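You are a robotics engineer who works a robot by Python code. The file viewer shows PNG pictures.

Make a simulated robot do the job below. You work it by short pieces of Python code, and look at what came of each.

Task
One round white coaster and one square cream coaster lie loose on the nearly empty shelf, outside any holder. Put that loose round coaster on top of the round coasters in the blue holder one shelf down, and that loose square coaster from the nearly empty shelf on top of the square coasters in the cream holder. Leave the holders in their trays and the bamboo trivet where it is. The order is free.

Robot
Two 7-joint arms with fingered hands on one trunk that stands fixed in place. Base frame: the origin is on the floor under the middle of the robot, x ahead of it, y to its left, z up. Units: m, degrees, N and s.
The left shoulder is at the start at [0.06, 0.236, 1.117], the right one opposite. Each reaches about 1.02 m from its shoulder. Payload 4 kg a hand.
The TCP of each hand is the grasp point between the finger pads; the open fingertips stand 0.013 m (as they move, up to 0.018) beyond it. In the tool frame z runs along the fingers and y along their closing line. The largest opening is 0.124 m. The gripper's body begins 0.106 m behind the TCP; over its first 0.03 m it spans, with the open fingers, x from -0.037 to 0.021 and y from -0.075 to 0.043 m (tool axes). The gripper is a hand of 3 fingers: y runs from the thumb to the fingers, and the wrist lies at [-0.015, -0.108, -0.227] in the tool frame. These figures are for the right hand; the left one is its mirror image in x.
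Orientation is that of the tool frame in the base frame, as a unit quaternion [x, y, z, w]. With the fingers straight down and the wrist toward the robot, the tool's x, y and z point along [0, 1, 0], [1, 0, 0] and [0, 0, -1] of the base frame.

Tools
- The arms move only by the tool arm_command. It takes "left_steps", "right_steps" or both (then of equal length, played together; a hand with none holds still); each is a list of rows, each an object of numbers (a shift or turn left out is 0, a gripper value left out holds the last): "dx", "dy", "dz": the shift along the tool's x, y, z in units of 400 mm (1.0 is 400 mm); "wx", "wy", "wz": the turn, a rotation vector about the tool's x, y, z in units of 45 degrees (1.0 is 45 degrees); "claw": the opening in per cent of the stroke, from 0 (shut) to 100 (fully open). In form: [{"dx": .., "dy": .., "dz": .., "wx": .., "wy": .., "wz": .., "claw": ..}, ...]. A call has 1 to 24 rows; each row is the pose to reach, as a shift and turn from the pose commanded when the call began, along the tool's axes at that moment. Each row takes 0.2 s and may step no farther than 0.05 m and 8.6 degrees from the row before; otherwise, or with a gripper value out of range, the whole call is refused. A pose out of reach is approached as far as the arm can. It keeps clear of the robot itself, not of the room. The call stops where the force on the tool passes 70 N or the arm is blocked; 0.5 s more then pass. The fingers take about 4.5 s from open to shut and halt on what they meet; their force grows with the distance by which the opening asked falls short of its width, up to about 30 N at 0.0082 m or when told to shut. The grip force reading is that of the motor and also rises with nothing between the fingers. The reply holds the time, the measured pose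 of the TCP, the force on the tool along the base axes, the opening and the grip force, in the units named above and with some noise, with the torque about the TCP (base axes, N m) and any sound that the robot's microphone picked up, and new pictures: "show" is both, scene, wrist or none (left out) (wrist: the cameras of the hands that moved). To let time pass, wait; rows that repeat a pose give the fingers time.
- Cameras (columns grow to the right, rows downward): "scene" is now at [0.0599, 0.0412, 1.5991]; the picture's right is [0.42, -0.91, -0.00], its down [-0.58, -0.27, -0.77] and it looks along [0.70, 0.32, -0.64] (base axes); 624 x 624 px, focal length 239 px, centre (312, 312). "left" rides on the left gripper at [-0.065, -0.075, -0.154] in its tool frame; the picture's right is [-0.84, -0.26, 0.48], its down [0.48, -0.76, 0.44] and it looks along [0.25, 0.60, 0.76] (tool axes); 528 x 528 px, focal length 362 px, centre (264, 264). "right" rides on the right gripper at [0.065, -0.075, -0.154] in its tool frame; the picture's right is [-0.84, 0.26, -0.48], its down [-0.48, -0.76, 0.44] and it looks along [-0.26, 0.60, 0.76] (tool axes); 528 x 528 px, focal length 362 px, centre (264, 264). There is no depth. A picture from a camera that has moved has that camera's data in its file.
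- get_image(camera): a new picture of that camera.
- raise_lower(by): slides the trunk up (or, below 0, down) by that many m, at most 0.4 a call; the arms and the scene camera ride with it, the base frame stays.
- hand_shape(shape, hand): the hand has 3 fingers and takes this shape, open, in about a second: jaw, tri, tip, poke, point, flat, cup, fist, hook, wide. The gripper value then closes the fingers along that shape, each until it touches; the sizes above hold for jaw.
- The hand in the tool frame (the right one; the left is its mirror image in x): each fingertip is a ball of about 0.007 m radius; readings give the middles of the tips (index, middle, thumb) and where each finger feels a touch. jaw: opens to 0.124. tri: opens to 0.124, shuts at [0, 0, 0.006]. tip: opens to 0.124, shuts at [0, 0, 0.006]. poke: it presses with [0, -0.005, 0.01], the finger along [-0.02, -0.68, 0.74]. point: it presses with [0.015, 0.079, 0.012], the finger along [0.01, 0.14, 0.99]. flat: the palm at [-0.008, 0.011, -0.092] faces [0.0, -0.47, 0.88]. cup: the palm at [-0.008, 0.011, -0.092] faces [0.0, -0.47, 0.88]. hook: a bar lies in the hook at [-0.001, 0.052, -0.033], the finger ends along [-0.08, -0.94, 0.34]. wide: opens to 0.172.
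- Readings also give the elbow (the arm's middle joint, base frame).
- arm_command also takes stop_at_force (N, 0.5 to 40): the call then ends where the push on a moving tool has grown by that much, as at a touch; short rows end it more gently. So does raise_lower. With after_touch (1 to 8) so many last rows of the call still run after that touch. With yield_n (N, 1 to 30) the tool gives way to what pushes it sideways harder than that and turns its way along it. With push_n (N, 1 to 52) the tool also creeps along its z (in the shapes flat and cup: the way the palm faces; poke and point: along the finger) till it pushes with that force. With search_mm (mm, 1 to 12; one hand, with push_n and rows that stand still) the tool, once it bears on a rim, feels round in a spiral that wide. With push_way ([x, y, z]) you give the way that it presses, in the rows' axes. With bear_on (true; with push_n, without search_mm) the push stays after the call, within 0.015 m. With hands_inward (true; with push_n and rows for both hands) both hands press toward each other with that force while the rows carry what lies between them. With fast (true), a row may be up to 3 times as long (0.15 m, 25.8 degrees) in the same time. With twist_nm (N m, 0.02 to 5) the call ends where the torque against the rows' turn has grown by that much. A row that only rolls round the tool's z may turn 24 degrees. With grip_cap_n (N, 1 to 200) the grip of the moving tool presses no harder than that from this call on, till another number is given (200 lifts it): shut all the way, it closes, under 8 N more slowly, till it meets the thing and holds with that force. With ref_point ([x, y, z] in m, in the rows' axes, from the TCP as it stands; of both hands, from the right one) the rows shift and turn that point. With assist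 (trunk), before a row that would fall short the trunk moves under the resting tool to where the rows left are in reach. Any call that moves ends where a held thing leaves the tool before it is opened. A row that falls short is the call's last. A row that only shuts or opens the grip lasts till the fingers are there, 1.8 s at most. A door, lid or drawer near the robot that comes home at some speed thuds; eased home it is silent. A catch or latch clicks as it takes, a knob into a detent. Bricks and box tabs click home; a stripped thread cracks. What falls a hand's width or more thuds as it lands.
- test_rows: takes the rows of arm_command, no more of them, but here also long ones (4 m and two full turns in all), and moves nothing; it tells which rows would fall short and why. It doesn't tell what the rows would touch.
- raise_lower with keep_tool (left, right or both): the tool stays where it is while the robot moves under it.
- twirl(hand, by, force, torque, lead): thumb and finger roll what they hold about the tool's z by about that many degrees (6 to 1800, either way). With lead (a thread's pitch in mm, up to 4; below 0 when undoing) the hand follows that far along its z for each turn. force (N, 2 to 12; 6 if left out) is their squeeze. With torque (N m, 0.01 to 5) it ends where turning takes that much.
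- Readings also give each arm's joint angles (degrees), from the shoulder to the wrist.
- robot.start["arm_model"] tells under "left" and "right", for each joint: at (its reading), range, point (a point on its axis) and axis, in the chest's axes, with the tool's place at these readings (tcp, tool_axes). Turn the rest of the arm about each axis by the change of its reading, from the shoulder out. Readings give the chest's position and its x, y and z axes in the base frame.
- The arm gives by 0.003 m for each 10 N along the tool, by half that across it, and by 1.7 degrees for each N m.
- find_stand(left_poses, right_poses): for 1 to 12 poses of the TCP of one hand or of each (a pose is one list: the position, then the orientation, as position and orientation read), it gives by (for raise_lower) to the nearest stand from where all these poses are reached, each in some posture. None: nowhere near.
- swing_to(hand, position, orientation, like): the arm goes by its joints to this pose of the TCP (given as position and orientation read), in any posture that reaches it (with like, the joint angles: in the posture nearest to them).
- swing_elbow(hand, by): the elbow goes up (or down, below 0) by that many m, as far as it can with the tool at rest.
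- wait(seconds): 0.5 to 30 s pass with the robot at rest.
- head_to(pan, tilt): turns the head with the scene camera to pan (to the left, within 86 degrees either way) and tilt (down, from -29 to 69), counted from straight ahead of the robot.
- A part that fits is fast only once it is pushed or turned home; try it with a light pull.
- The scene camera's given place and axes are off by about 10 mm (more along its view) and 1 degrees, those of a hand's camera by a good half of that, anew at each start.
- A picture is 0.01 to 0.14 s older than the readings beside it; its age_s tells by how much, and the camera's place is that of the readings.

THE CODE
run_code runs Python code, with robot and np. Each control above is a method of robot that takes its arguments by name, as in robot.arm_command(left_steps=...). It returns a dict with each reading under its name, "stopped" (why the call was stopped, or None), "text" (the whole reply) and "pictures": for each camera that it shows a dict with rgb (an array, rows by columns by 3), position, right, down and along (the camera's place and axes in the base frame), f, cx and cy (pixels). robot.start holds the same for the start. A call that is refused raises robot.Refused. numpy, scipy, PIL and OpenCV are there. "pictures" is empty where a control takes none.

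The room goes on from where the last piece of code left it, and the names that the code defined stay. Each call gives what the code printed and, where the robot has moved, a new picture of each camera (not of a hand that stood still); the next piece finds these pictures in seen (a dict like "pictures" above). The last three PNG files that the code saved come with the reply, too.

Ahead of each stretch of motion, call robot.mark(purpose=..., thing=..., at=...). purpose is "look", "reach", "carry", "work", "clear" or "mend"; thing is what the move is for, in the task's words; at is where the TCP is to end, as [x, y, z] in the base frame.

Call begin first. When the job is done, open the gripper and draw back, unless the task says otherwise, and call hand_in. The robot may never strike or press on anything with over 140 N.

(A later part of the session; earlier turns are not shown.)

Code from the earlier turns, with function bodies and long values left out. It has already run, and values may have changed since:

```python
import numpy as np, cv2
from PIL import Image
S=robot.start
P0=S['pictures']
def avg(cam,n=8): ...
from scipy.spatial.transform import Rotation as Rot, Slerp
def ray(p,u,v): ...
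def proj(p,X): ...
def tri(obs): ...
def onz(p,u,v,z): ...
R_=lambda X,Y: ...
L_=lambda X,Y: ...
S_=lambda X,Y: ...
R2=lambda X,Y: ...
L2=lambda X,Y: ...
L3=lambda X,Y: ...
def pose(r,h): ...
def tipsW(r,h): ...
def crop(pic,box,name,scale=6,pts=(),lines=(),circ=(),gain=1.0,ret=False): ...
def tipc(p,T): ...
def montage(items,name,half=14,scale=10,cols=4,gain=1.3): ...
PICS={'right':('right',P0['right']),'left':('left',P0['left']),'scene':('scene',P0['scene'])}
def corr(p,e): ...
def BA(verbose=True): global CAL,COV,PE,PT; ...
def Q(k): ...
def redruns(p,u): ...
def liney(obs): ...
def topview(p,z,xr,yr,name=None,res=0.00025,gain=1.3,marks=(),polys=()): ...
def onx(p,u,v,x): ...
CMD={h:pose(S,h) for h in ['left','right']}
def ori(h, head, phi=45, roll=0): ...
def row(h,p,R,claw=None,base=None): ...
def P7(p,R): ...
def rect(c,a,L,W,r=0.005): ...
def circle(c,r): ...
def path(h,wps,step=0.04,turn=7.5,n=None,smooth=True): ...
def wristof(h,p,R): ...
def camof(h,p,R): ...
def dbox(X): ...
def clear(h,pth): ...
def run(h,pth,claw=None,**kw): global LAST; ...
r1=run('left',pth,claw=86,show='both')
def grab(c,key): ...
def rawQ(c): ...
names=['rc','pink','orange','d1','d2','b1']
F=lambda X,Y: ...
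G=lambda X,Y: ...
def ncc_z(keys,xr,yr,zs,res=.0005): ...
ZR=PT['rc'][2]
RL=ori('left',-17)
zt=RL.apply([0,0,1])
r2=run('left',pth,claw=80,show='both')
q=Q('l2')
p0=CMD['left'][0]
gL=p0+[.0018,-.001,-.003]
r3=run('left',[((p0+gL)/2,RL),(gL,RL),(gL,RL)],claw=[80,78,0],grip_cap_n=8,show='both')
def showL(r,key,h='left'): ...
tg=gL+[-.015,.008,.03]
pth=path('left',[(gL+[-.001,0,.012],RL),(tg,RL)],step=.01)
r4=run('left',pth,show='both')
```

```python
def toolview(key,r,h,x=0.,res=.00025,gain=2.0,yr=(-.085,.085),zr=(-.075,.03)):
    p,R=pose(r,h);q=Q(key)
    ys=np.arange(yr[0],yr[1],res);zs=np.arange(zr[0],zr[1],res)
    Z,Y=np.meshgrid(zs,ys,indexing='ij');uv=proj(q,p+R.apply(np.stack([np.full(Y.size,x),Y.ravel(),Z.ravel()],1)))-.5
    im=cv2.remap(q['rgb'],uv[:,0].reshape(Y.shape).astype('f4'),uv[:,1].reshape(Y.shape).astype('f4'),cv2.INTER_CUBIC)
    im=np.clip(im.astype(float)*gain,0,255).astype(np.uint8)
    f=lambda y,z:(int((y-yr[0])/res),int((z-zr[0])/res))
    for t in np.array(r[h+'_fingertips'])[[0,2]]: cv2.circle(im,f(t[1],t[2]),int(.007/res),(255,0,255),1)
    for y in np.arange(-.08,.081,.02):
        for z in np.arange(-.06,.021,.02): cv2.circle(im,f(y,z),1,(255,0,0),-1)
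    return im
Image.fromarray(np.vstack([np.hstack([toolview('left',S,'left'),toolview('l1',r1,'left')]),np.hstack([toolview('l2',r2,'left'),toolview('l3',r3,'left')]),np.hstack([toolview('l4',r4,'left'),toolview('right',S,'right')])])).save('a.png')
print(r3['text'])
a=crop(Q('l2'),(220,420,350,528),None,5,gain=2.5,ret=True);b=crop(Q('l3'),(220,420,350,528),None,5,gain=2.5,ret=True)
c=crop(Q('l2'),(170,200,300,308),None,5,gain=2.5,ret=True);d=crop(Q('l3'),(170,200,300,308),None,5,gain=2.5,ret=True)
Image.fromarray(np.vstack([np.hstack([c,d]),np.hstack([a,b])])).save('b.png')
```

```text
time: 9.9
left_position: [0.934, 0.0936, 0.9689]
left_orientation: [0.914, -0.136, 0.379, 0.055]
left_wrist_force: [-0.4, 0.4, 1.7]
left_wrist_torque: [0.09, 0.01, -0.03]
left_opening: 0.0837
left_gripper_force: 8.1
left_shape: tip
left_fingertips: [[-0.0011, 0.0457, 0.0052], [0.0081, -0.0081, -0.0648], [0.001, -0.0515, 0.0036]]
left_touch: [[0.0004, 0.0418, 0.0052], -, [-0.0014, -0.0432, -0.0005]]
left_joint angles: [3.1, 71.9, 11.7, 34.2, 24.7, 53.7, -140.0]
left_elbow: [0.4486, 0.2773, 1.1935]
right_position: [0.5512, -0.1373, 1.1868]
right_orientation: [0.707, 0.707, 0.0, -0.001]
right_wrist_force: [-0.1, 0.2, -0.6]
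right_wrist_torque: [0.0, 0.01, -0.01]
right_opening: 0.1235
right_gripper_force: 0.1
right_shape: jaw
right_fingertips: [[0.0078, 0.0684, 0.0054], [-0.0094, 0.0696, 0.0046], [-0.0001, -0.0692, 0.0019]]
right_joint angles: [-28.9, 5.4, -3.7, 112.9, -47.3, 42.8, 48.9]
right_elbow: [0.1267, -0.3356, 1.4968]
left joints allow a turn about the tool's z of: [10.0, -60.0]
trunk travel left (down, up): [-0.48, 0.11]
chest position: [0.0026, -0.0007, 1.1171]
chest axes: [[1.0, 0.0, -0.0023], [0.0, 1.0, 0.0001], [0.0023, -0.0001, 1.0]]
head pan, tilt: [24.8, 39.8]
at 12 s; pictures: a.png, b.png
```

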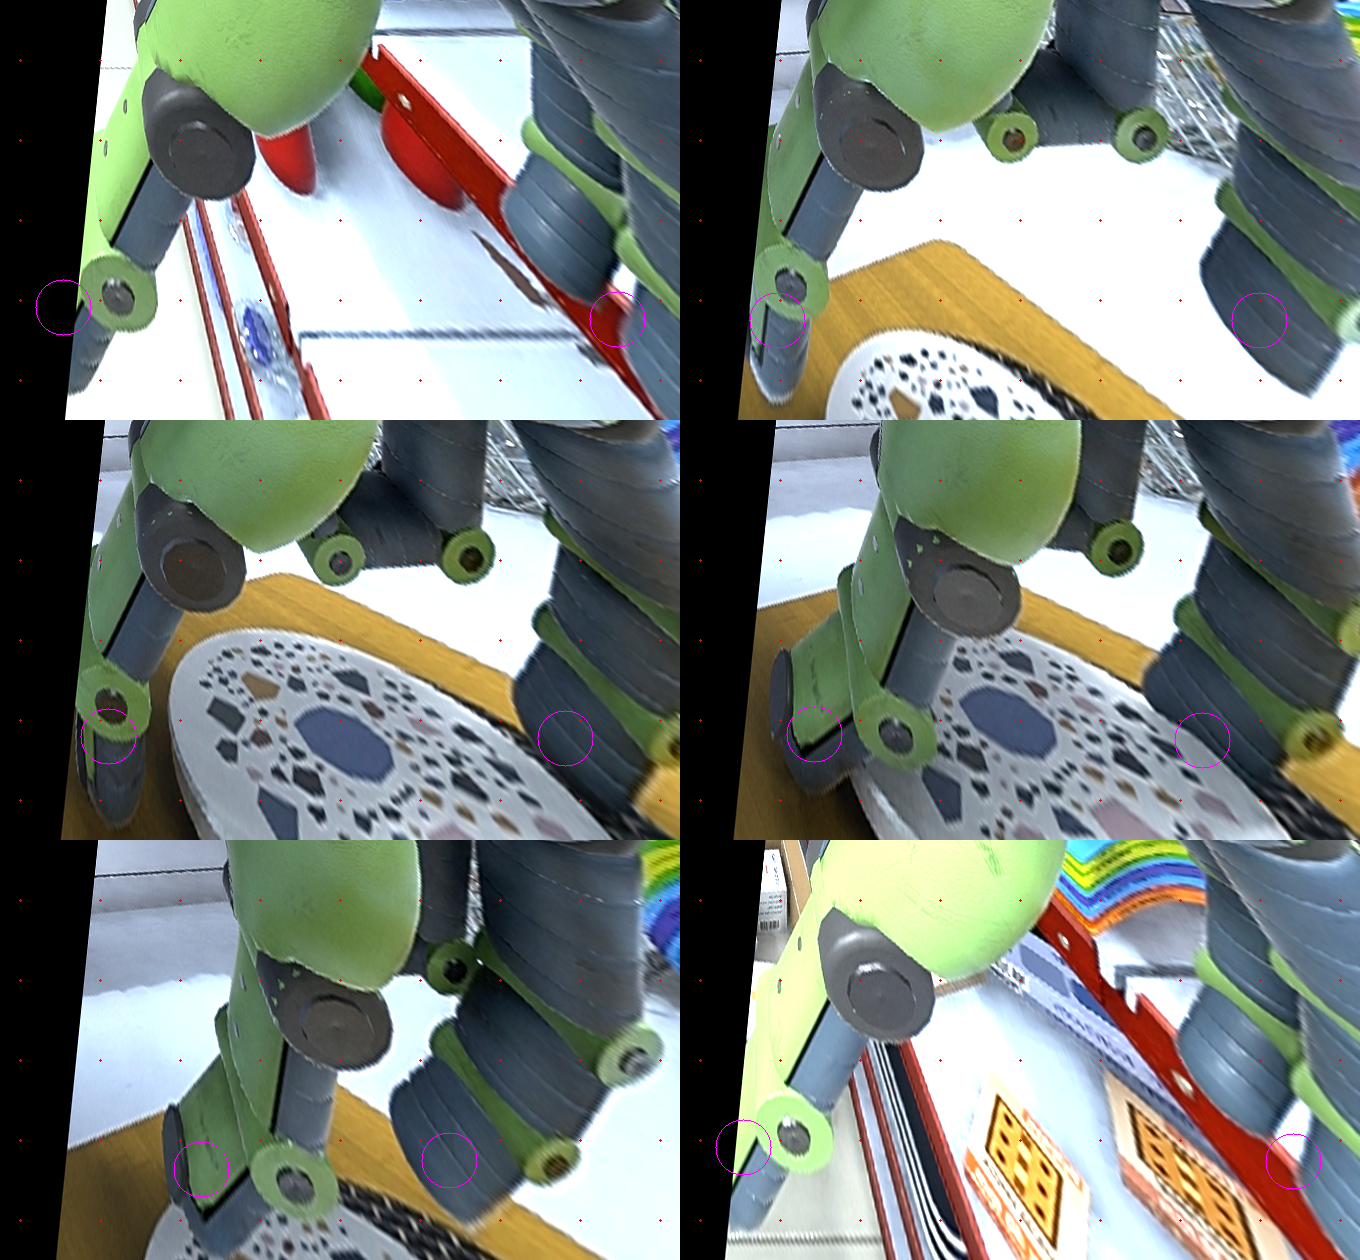

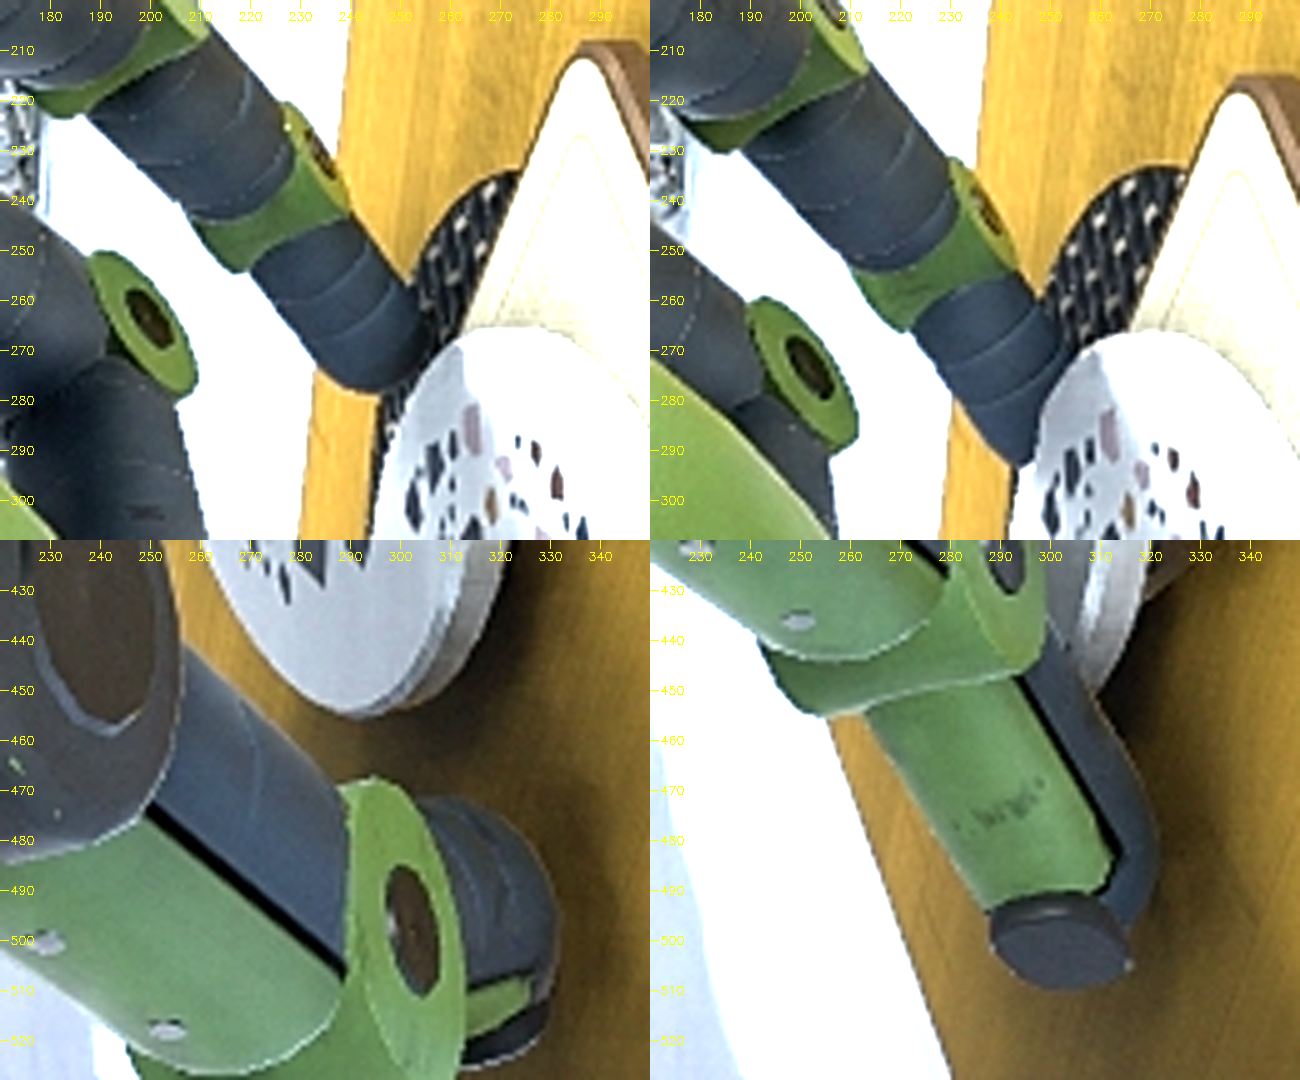

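```python
def toolx(key,r,h,uv,x):
    p,R=pose(r,h);o,d=ray(Q(key),*uv);o=R.inv().apply(o-p);d=R.inv().apply(d);return o+d*(x-o[0])/d[0]
J={'left':(S,dict(MCP=(239,430),IP=(307,494))),
   'l1':(r1,dict(MCP=(239,431),IP=(304,495),PIP=(198,190),DIP=(231.5,228))),
   'l2':(r2,dict(MCP=(238,432),IP=(302.3,498),PIP=(199,194),DIP=(233.8,231.6))),
   'l3':(r3,dict(MCP=(236,363),IP=(290.5,420.5),PIP=(205,201),DIP=(237.6,243))),
   'l4':(r4,dict(MCP=(232.5,336),IP=(284.5,379),PIP=(214,228),DIP=(246.5,271)))}
for k,(r,d) in J.items():
    T=np.array(r['left_fingertips']);P={n:toolx(k,r,'left',uv,dict(MCP=-.012,IP=-.0095,PIP=-.009,DIP=-.008)[n]) for n,uv in d.items()}
    a=T[2]-P['IP'];b=P['IP']-P['MCP']
    print(k,r['left_opening'],{n:v[1:] for n,v in P.items()},'thumb distal splay',np.degrees(np.arctan2(-a[1],a[2])).round(),np.hypot(*a[1:]).round(4),'prox',np.degrees(np.arctan2(-b[1],b[2])).round(),np.hypot(*b[1:]).round(4))
    if 'DIP' in P:
        a=T[0]-P['DIP'];b=P['DIP']-P['PIP'];print('    index',np.degrees(np.arctan2(a[1],a[2])).round(),np.hypot(*a[1:]).round(4),np.degrees(np.arctan2(b[1],b[2])).round())
# pose of the round coaster by its print
from scipy.ndimage import map_coordinates
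from scipy.optimize import minimize
gx,gy=np.meshgrid(np.arange(-.036,.0361,.0006),np.arange(-.036,.0361,.0006));m=np.hypot(gx,gy)<.036
TP=np.stack([gx[m],gy[m],0*gx[m]],1)
def gray(q,s): return cv2.GaussianBlur(q['rgb'].astype('f4').mean(2),(0,0),s)
def samp(g,q,X): uv=proj(q,X)-.5;return map_coordinates(g,[uv[:,1],uv[:,0]],order=1,mode='nearest')
RC0=np.array([.9365,.094,.9662])
def fitround(keys,x0,mask=None,flat=False,sig=(3,1.5,.7)):
    x=np.array(x0,float);mk=np.ones(len(TP),bool) if mask is None else mask
    sc=np.array([1e-3]*3+[1.5]*3)
    idx=[0,1,2,5] if flat else list(range(6))
    for s in sig:
        ref=samp(gray(Q('l1'),s),Q('l1'),RC0+TP[mk]);gs=[(gray(Q(k),s),Q(k)) for k in keys]
        def f(d):
            y=x.copy();y[idx]+=d*sc[idx];X=y[:3]+Rot.from_rotvec(y[3:],degrees=True).apply(TP[mk])
            return -np.mean([np.corrcoef(samp(g,q,X),ref)[0,1] for g,q in gs])
        o=minimize(f,np.zeros(len(idx)),method='BFGS',options=dict(eps=1e-2));x[idx]+=o.x*sc[idx]
    return x,-o.fun
print('l2',fitround(['l2'],np.r_[RC0,0,0,0]))
print('l3',fitround(['l3'],np.r_[RC0+[.001,0,0],0,0,0],mask=(TP[:,1]+TP[:,0]*.9)<.012))
print('l4',fitround(['l4'],np.r_[RC0+[0,.01,0],0,0,0],mask=TP[:,0]<.02))
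Image.fromarray(np.hstack([topview(Q(k),z,(.86,1.0),(.03,.17),res=.00028,gain=1.3) for k,z in [('l4',.9662),('r4',.9662),('r4',.961)]])).save('a.png')
```

```text
left 0.1237 {'MCP': array([-0.0418, -0.0581]), 'IP': array([-0.0573, -0.021 ])} thumb distal splay 27.0 0.0257 prox 23.0 0.0402
l1 0.1056 {'MCP': array([-0.0437, -0.0588]), 'IP': array([-0.059 , -0.0247]), 'PIP': array([ 0.0702, -0.0436]), 'DIP': array([ 0.0655, -0.015 ])} thumb distal splay 3.0 0.0297 prox 24.0 0.0374
    index -15.0 0.021 -9.0
l2 0.0992 {'MCP': array([-0.0428, -0.0584]), 'IP': array([-0.0589, -0.025 ]), 'PIP': array([ 0.069 , -0.0433]), 'DIP': array([ 0.0655, -0.0131])} thumb distal splay -2.0 0.0292 prox 26.0 0.037
    index -28.0 0.0199 -7.0
l3 0.0837 {'MCP': array([-0.0241, -0.0534]), 'IP': array([-0.037, -0.019]), 'PIP': array([ 0.0652, -0.0408]), 'DIP': array([ 0.0553, -0.0144])} thumb distal splay 33.0 0.0269 prox 21.0 0.0367
    index -26.0 0.0218 -21.0
l4 0.0454 {'MCP': array([-0.014 , -0.0513]), 'IP': array([-0.0197, -0.0125]), 'PIP': array([ 0.0474, -0.0389]), 'DIP': array([ 0.0361, -0.0142])} thumb distal splay 37.0 0.0249 prox 8.0 0.0393
    index -24.0 0.0211 -24.0
l2 (array([ 0.9463,  0.0861,  0.9629, -3.0238,  3.7911, -4.4188]), np.float64(0.5114985622421863))
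l3 (array([ 0.9415,  0.0928,  0.9671, -0.2815,  4.074 , -6.6606]), np.float64(0.5748955568652653))
l4 (array([ 0.9386,  0.105 ,  0.9669, -0.1402,  0.0645, -2.4944]), np.float64(0.6828244176612951))
at 12 s; pictures: a.png
```

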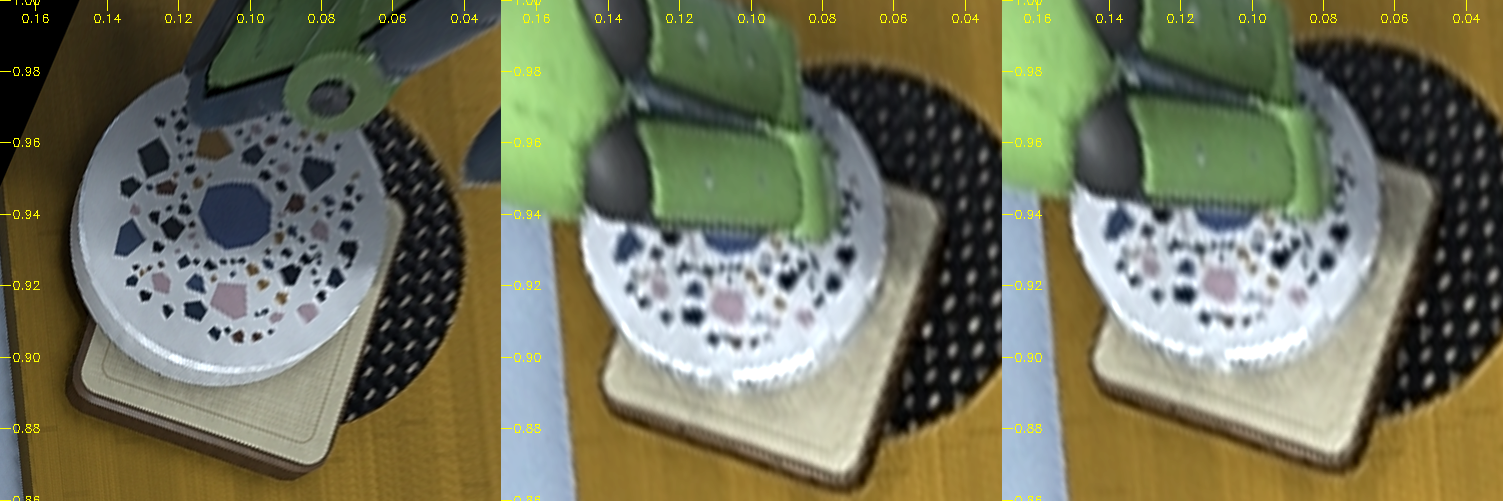

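```python
robot.mark(purpose='mend',thing='round white coaster',at=CMD['left'][0].tolist())
ims=[];RR={}
for k,c in [('l5',62),('l6',68.5)]:
    RR[k]=run('left',[CMD['left']],claw=c);grab('left',k)
    ims.append(crop(Q(k),(170,180,360,528),None,3,gain=2,circ=tipc(Q(k),tipsW(RR[k],'left')[[0,2]]),ret=True))
Image.fromarray(np.hstack(ims)).save('a.png')
```

```text
stopped None | err [-0.0001  0.      0.0004] [0. 0. 0.]
time: 13.2
left_position: [0.9208, 0.1001, 0.9953]
left_orientation: [0.914, -0.136, 0.379, 0.055]
left_wrist_force: [0.6, 0.4, 0.4]
left_mean force: [0.18, -0.05, -0.01]
left_wrist_torque: [-0.01, -0.03, -0.03]
left_opening: 0.0777
left_gripper_force: 0.0
left_shape: tip
left_fingertips: [[-0.0004, 0.0449, 0.0053], [0.0088, -0.008, -0.0582], [0.0003, -0.0463, 0.0057]]
left_joint angles: [3.6, 66.7, 12.2, 40.9, 24.8, 52.0, -139.9]
left_elbow: [0.4395, 0.294, 1.2245]
left joints allow a turn about the tool's z of: [20.0, -240.0]
trunk travel left (down, up): [-0.481, 0.109]
chest position: [0.0028, -0.0006, 1.117]
stopped None | err [-0.0001  0.      0.0004] [0. 0. 0.]
time: 13.8
left_position: [0.9208, 0.1001, 0.9953]
left_orientation: [0.914, -0.136, 0.379, 0.055]
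left_wrist_force: [-0.6, -0.2, 0.1]
left_mean force: [-0.18, -0.12, -0.25]
left_wrist_torque: [0.03, -0.01, 0.01]
left_opening: 0.0862
left_gripper_force: 0.1
left_shape: tip
left_fingertips: [[0.0005, 0.0487, 0.0053], [0.0088, -0.008, -0.0582], [0.0004, -0.0499, 0.0048]]
left_joint angles: [3.6, 66.7, 12.2, 40.9, 24.8, 52.0, -139.9]
left_elbow: [0.4395, 0.294, 1.2245]
left joints allow a turn about the tool's z of: [20.0, -240.0]
trunk travel left (down, up): [-0.481, 0.109]
chest position: [0.0028, -0.0006, 1.117]
at 14 s; pictures: scene, left, a.png
```

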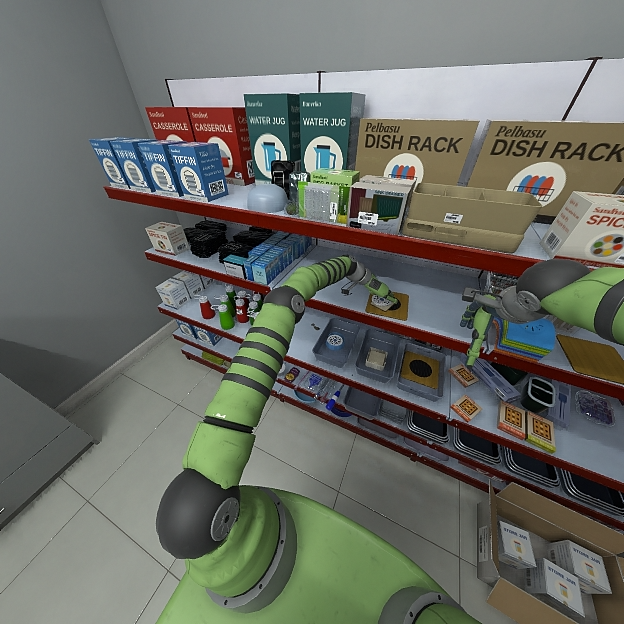

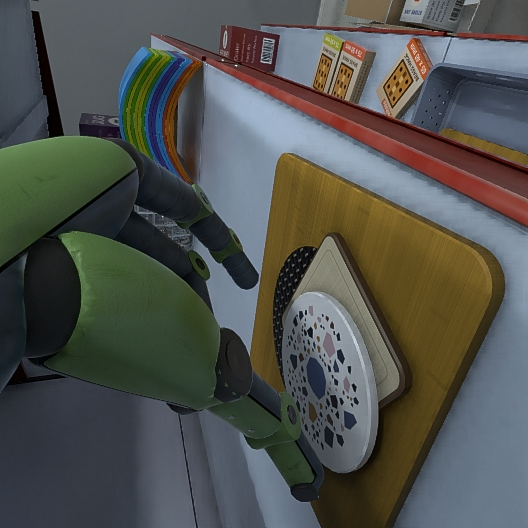

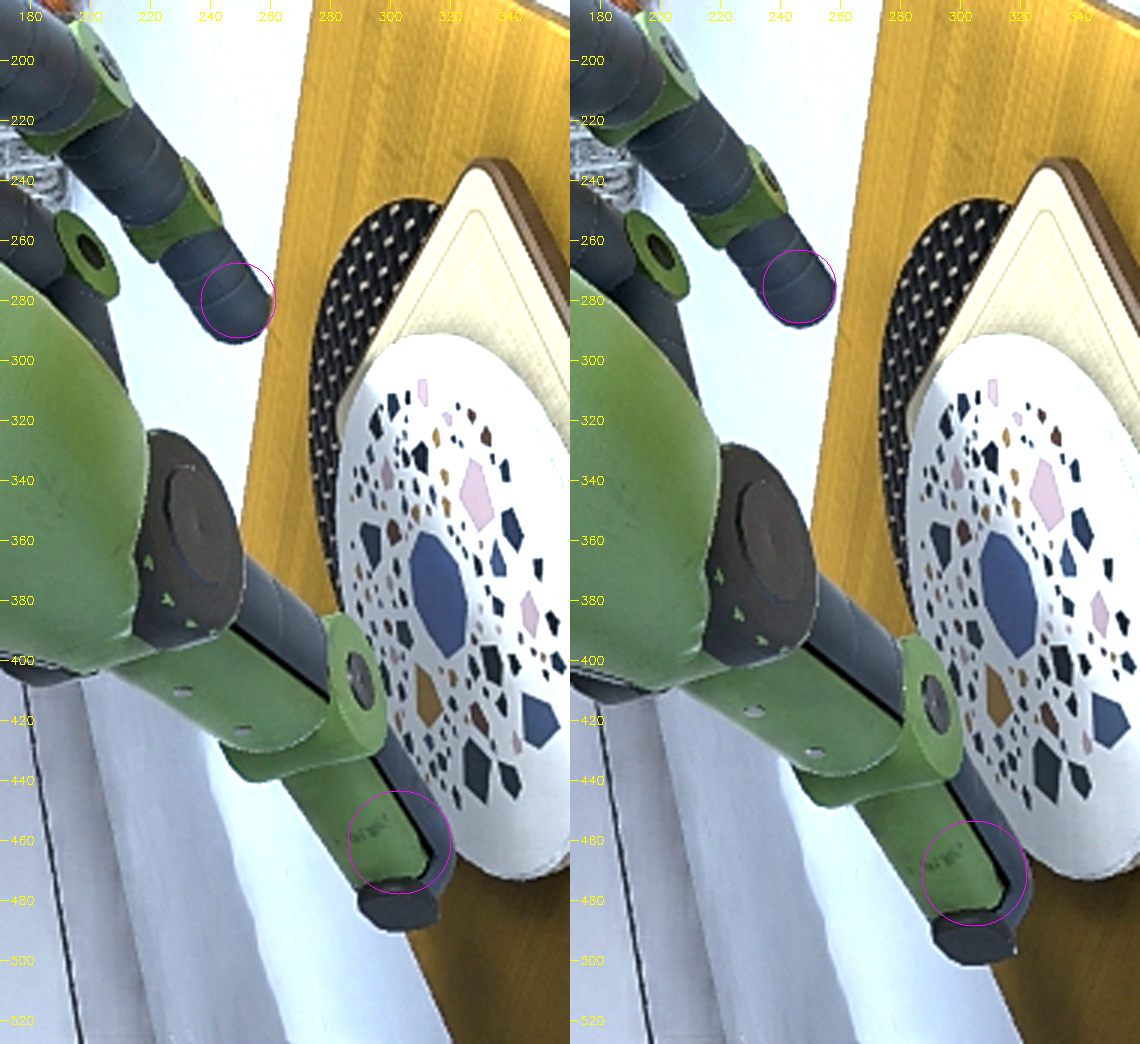

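```python
robot.mark(purpose='look',thing='finger posture for the coasters',at=CMD['right'][0].tolist())
RR['r7']=run('right',[CMD['right']],claw=68.5);grab('right','r7');grab('scene','s7')
crop(Q('r7'),(168,180,358,528),'a.png',3,gain=1.5,circ=tipc(Q('r7'),tipsW(RR['r7'],'right')))
crop(Q('s7'),(440,280,510,380),'b.png',10,gain=1.5,circ=tipc(Q('s7'),tipsW(RR['r7'],'right')))
```

```text
stopped None | err [-0.001   0.0006  0.0007] [0. 0. 0.]
time: 16.1
right_position: [0.5503, -0.1356, 1.1883]
right_orientation: [0.707, 0.707, 0.0, -0.001]
right_wrist_force: [0.3, -0.2, 0.4]
right_mean force: [0.09, 0.05, -0.01]
right_wrist_torque: [0.0, -0.03, 0.02]
right_opening: 0.0859
right_gripper_force: 0.1
right_shape: jaw
right_fingertips: [[0.0075, 0.0486, 0.0051], [-0.009, 0.0495, 0.005], [-0.0002, -0.0509, 0.0041]]
right_joint angles: [-28.9, 5.2, -3.6, 112.9, -47.3, 43.0, 48.9]
right_elbow: [0.1302, -0.3401, 1.4991]
right joints allow a turn about the tool's z of: [150.0, -170.0]
trunk travel left (down, up): [-0.481, 0.109]
chest position: [0.0028, -0.0006, 1.117]
at 16 s; pictures: scene, right, a.png, b.png
```

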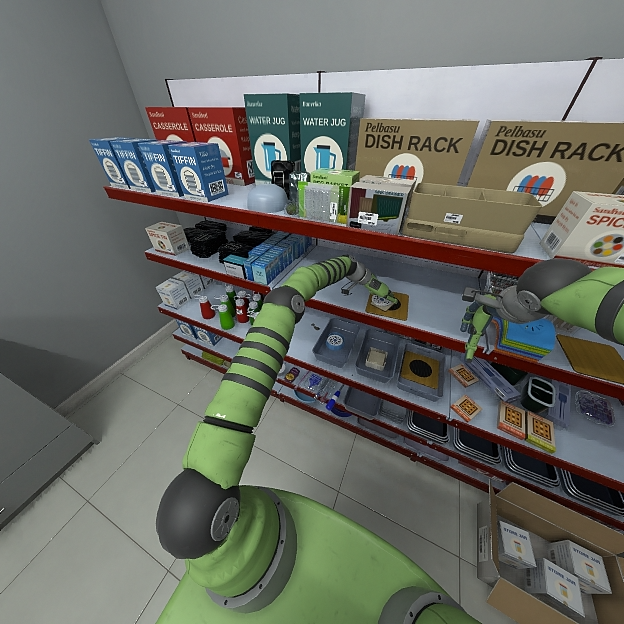

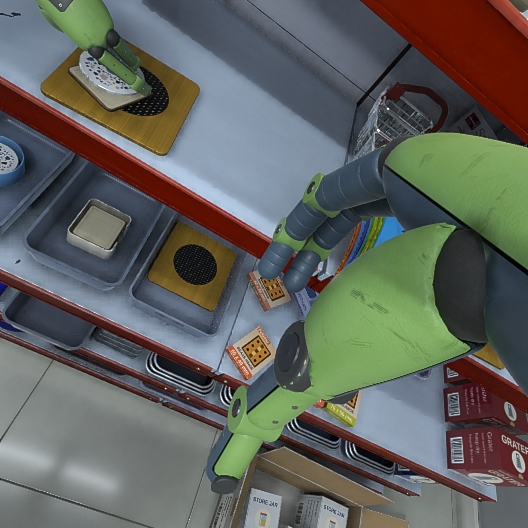

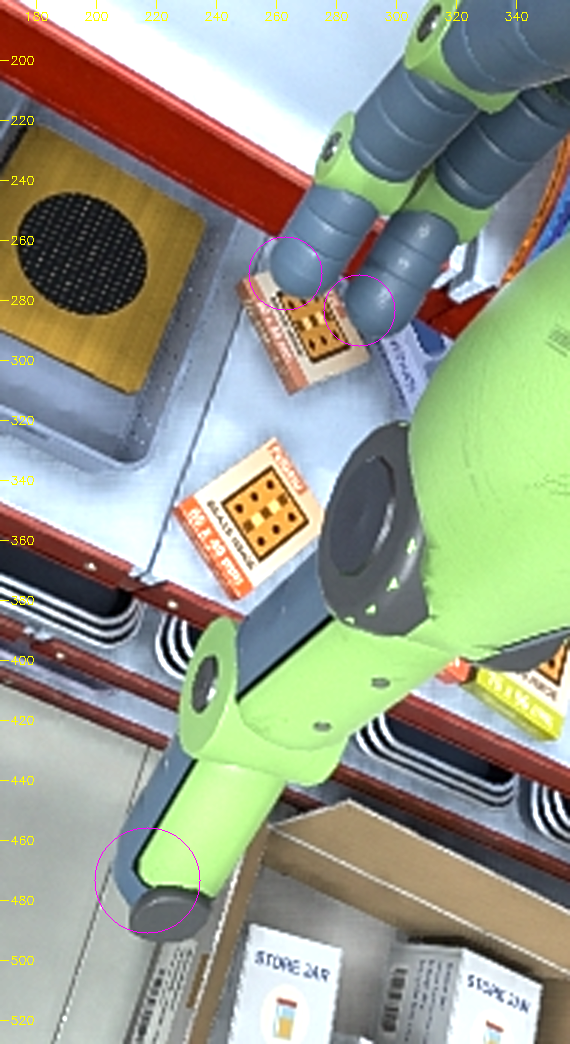

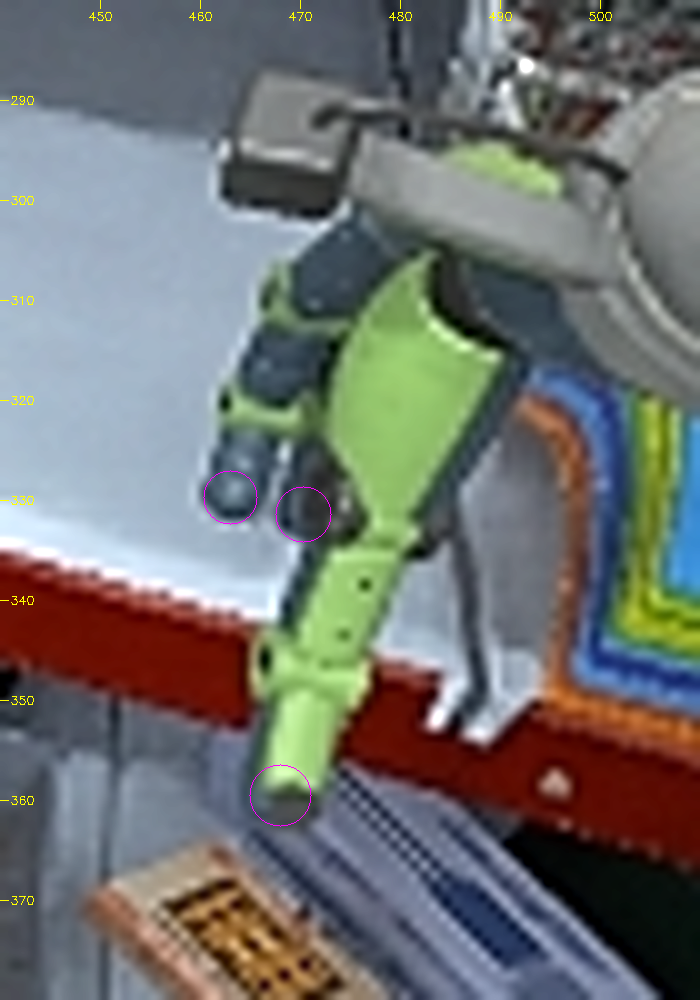

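```python
def camM(p): return np.stack([p['right'],p['down'],p['along']],1)
MOUNT={}
for h in ['left','right']:
    p,R=pose(S,h);MOUNT[h]=(R.inv().apply(P0[h]['position']-p),R.inv()*Rot.from_matrix(camM(P0[h])))
    print(h,MOUNT[h][0])
def toolpose(key):
    h,p=PICS[key];R=Rot.from_matrix(camM(p))*MOUNT[h][1].inv();return p['position']-R.apply(MOUNT[h][0]),R
print(toolpose('r7')[0],RR['r7']['right_position'])
for k,r in [('l1',r1),('l2',r2),('l3',r3),('l4',r4),('l6',RR['l6'])]: print(k,toolpose(k)[0]-pose(r,'left')[0],(toolpose(k)[1]*pose(r,'left')[1].inv()).as_rotvec(degrees=True))
p,R=toolpose('r7')
for n,a,b in [('IP',(236,408),(466.5,346)),('MCP',(289,353),(474.5,330)),('s1',(294.7,407.5),(476.4,338.3)),('s2',(275.3,422),(474.3,343.5)),('nail',(224,484.5),(468.5,361)),('DIP',(278.6,228.6),(462.7,320.2)),('PIP',(311.3,187),(467.3,309.3)),('itip',(269.7,267.5),(463,329.3)),('mtip',(293.7,281.3),(470.3,331.3))]:
    X,e=tri([(Q('r7'),a),(Q('s7'),b)]);print(n,R.inv().apply(X-p),e)
p,R=toolpose('right')
for n,a,b in [('IP',(225,483),(468.5,352)),('MCP',(291,421),(475.5,334)),('s1',(295.5,481),(478.7,342.6)),('s2',(272.3,499.6),(476.4,348.2))]:
    X,e=tri([(Q('right'),a),(Q('scene'),b)]);print('open',n,R.inv().apply(X-p),e)
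crop(Q('s7'),(325,250,415,325),'a.png',12,gain=1.5,circ=tipc(Q('s7'),tipsW(RR['r7'],'left')))
```

```text
left [-0.0656 -0.0733 -0.1532]
right [ 0.0656 -0.0751 -0.1541]
[ 0.5534 -0.1378  1.1891] [0.5503, -0.1356, 1.1883]
l1 [ 0.0015  0.0015 -0.0002] [ 0.1946 -0.2163  0.1288]
l2 [ 0.0003  0.001  -0.    ] [ 0.0028 -0.2867  0.3122]
l3 [0.0003 0.0028 0.0011] [ 0.1261 -0.1261  0.0179]
l4 [0.0011 0.0019 0.0007] [ 0.0109 -0.0253  0.0565]
l6 [0.0012 0.002  0.0005] [ 0.0151 -0.0216  0.0397]
IP [ 0.0108 -0.0336 -0.0142] [array([-2.3, -0.8]), array([0.5, 0. ])]
MCP [ 0.0122 -0.0224 -0.0533] [array([3.3, 0.6]), array([-0.6,  0.1])]
s1 [ 0.0032 -0.0347 -0.0439] [array([-3.3, -0.5]), array([ 0.6, -0.1])]
s2 [ 0.002  -0.0375 -0.0308] [array([-3.2, -0.6]), array([ 0.6, -0. ])]
nail [-0.0009 -0.0566  0.0058] [array([-3.8, -1.2]), array([0.9, 0. ])]
DIP [ 0.0138  0.0685 -0.0057] [array([-1.1, -0.6]), array([0.3, 0.1])]
PIP [ 0.0145  0.0764 -0.0359] [array([-1.6, -0.3]), array([ 0.4, -0. ])]
itip [0.0067 0.0532 0.0101] [array([-2.2, -0.9]), array([0.6, 0.1])]
mtip [-0.0093  0.0514  0.0083] [array([-2.7, -0.5]), array([ 0.7, -0.1])]
open IP [ 0.0102 -0.059  -0.0238] [array([-1. , -0.3]), array([ 0.2, -0. ])]
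open MCP [ 0.0133 -0.045  -0.0639] [array([2. , 0.3]), array([-0.3,  0. ])]
open s1 [ 0.0031 -0.056  -0.0537] [array([-0.8, -0.1]), array([ 0.1, -0. ])]
open s2 [ 0.0024 -0.0607 -0.0417] [array([-1.7, -0.3]), array([ 0.3, -0. ])]
at 16 s; pictures: a.png
```

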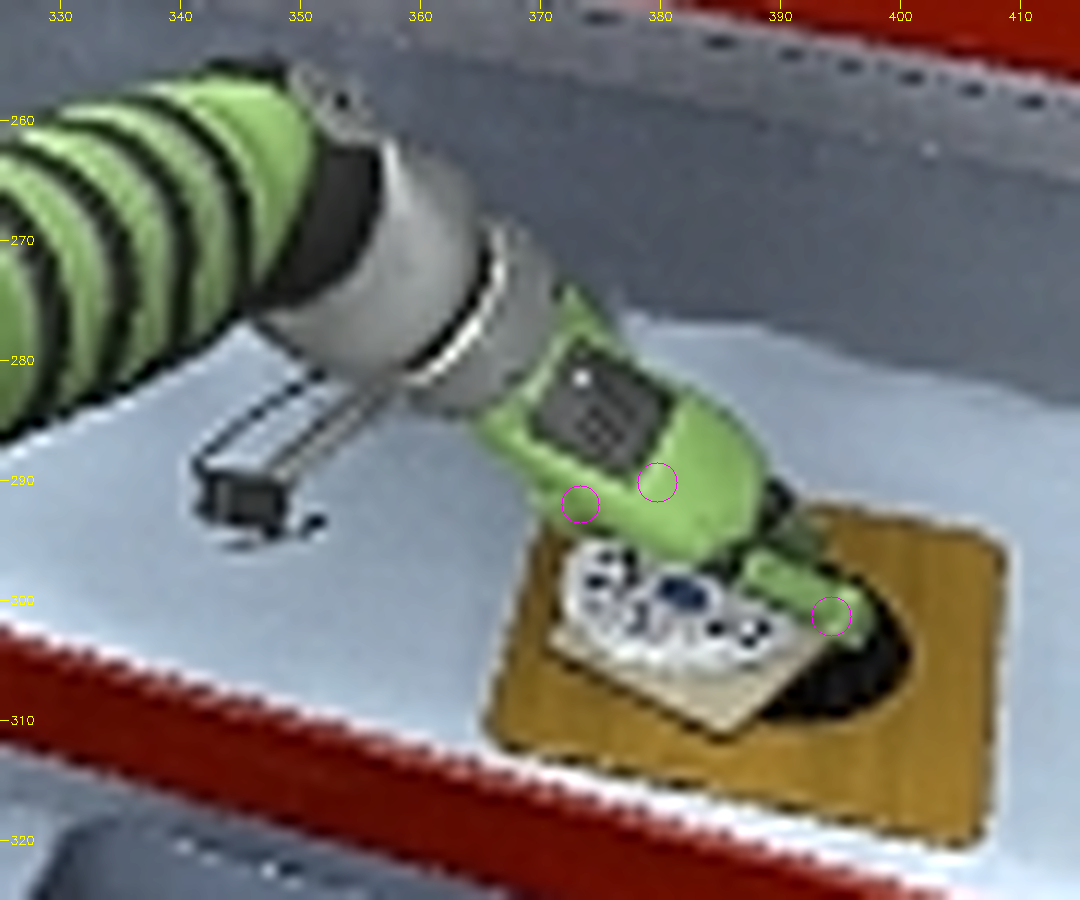

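```python
print('top lip bottom',liney([('scene',(320.5,239)),('scene',(420.5,258)),('scene',(445.5,263)),('right',(420.5,51)),('right',(520.5,137)),('left',(20.5,94)),('left',(60.5,57))]))
print(onx(Q('right'),420.5,51,.828),onx(Q('left'),20.5,94,.828))
print('mid lip bottom',liney([('l1',G(560,637)),('l1',G(1200,1043)),('right',(30.5,127)),('right',(180.5,214)),('left',(300.5,231)),('left',(450.5,141))]))
print('mid lip top',liney([('l1',G(300,635)),('l1',G(940,1195)),('right',(30.5,93)),('right',(180.5,183))]))
rcn=np.array([.938,.107,.9662]);sqn=np.array([.9235,.0962,.961])
Image.fromarray(np.vstack([np.hstack([topview(Q(k),z,(.86,1.0),(.03,.17),res=.00028,gain=1.3,polys=[pl]) for k in ['l4','l6','r7']]) for z,pl in [(.9662,circle(rcn,.0425)),(.961,rect(sqn,-17,.084,.078))]])).save('a.png')
for hd,ph in [(27,25),(27,20),(40,15),(55,10),(75,0),(90,0)]:
    R=ori('left',hd,ph,3);p=np.array([.938,.107,.966])-.005*R.apply([0,0,1])
    print(hd,ph,wristof('left',p,R),robot.test_rows(left_steps=[row('left',p,R)])['text'].split('\nleft finger')[0])
```

```text
top lip bottom (array([0.792 , 1.2566]), array([-0.0006,  0.0004, -0.0001,  0.0005,  0.0009, -0.0006, -0.0005]))
[ 0.828  -0.1744  1.2479] [0.828  0.4827 1.2486]
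mid lip bottom (array([0.8236, 0.9049]), array([ 0.    ,  0.    , -0.    , -0.0007,  0.0001,  0.0006]))
mid lip top (array([0.8351, 0.949 ]), array([ 0.0003, -0.0003, -0.    ,  0.    ]))
27 25 [0.8086 0.1749 1.1767] every row is in reach
27 20 [0.8256 0.1839 1.1832] every row is in reach
40 15 [0.8261 0.1695 1.188 ] every row is in reach
55 10 [0.8251 0.1549 1.1911] every row is in reach
75 0 [0.826  0.1525 1.192 ] every row is in reach
90 0 [0.818 0.122 1.192] every row is in reach
at 16 s; pictures: scene, a.png
```

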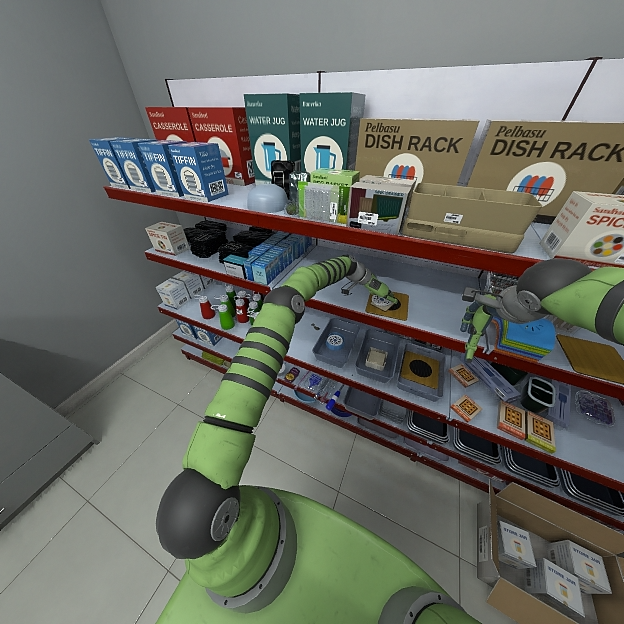

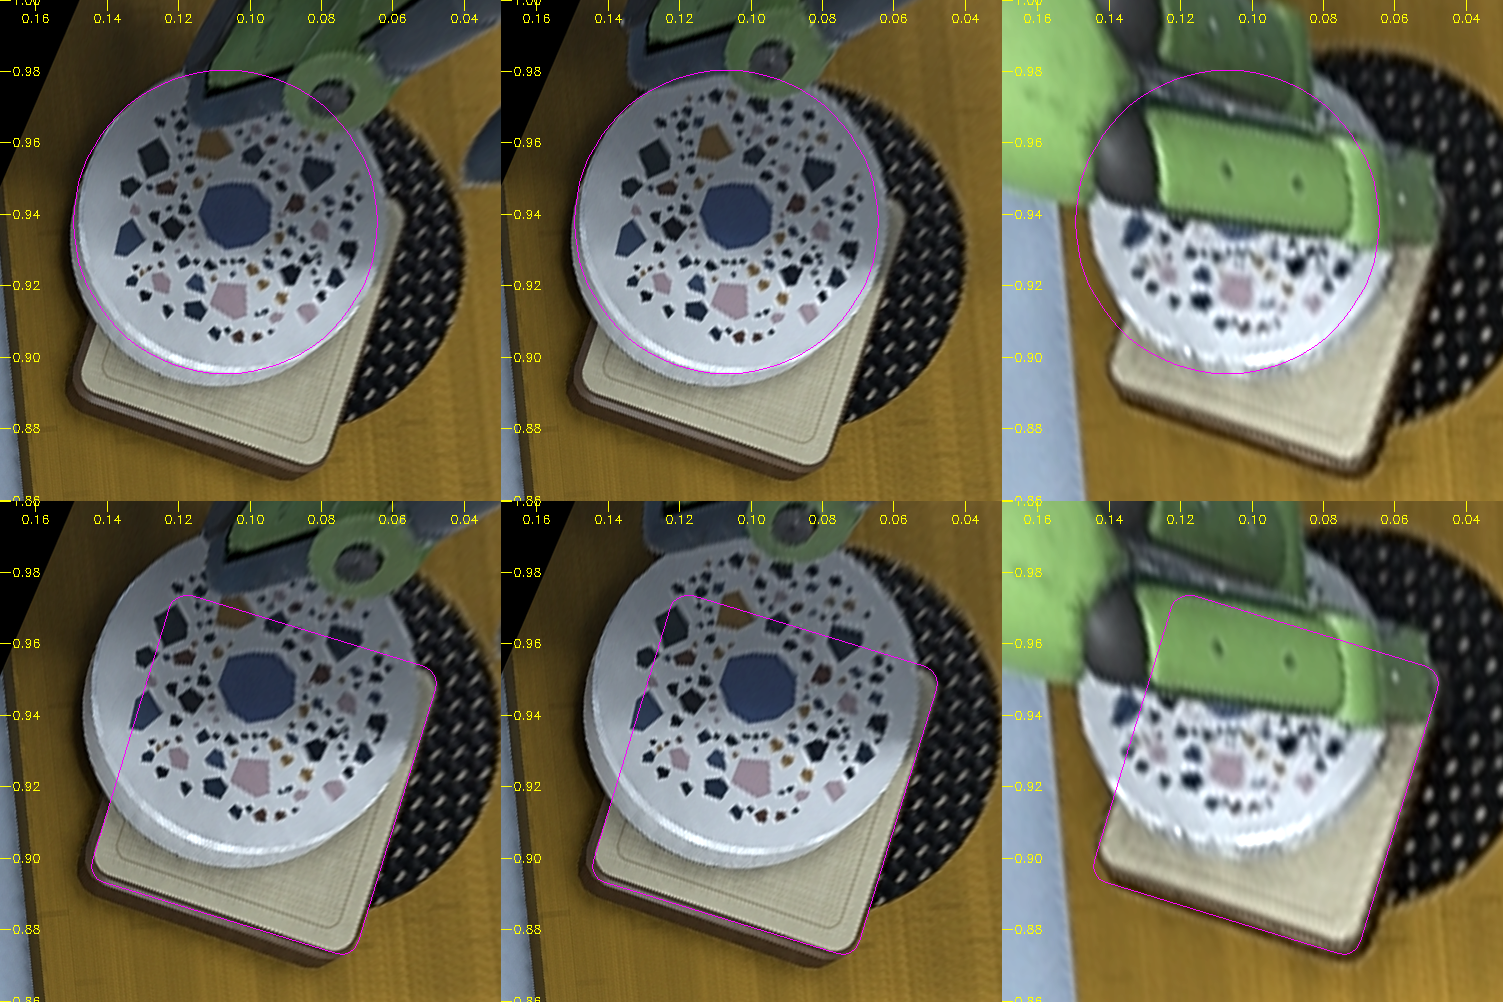

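```python
BOX=[(.788,1.3,1.25,1.32),(.824,1.3,.902,.952),(.742,1.3,.53,.593),(.78,.795,.59,.652)]
rcn=np.array([.9388,.1045,.9662]);sqn=np.array([.9245,.0965,.961])
RL=ori('left',27,22,2.5)
a=np.radians(117);th=rcn+.0525*np.array([np.cos(a),np.sin(a),0]);th[2]=.964
gL=th-RL.apply([0,-.060,.0048]);print(gL)
pth=path('left',[(gL+[-.004,0,.02],ori('left',20,26,2)),(gL+[0,0,.004],RL)],step=.008,turn=6)
clear('left',pth)
print([round(min((p+R.apply([0,y,.005]))[2] for y in (-.06,.06))-.008,4) for p,R in pth])
print(robot.test_rows(left_steps=[row('left',*a) for a in pth])['text'])
robot.mark(purpose='mend',thing='round white coaster',at=gL.tolist())
r8=run('left',pth,claw=84,show='both')
grab('left','l8');grab('right','r8');q=Q('l8');print(tipsW(r8,'left'))
crop(q,(180,190,400,528),'a.png',3,gain=1.7,circ=tipc(q,tipsW(r8,'left')[[0,2]]),lines=[proj(q,circle(rcn,.0425)),proj(q,rect(sqn,-17,.084,.078))])
crop(Q('r8'),(0,0,210,165),'b.png',6,gain=1.2,circ=tipc(Q('r8'),tipsW(r8,'left')[[0,2]]))
```

```text
[0.9405 0.0972 0.9711]
n 11 wrist 0.01 cam 0.083 tips 0.004
[np.float64(0.983), np.float64(0.982), np.float64(0.9808), np.float64(0.9798), np.float64(0.9788), np.float64(0.978), np.float64(0.9772), np.float64(0.9765), np.float64(0.9712), np.float64(0.9636), np.float64(0.9598)]
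every row is in reach
left fingertips at the last pose, as now bent (base frame): [[0.964, 0.054, 0.972], [0.923, 0.101, 1.032], [0.919, 0.142, 0.968]]
stopped None | err [-0.001   0.0002 -0.0015] [ 0.2678 -0.0006  0.0405]
time: 19.6
left_position: [0.9395, 0.0974, 0.9736]
left_orientation: [0.953, 0.233, 0.191, -0.026]
left_wrist_force: [-1.0, -0.1, 0.7]
left_wrist_torque: [0.01, -0.02, 0.03]
left_opening: 0.1039
left_gripper_force: 0.1
left_shape: tip
left_fingertips: [[0.0002, 0.0589, 0.0055], [0.0088, -0.008, -0.0582], [0.0002, -0.0599, 0.0046]]
left_joint angles: [-9.0, 74.2, -11.6, 26.5, 20.9, 45.5, -77.2]
left_elbow: [0.4502, 0.2098, 1.2027]
left joints allow a turn about the tool's z of: [0.0, -110.0]
trunk travel left (down, up): [-0.481, 0.109]
chest position: [0.0028, -0.0009, 1.117]
[[0.9684 0.0458 0.9709]
 [0.9226 0.1003 1.0305]
 [0.9141 0.1514 0.9671]]
at 20 s; pictures: scene, left, a.png, b.png
```

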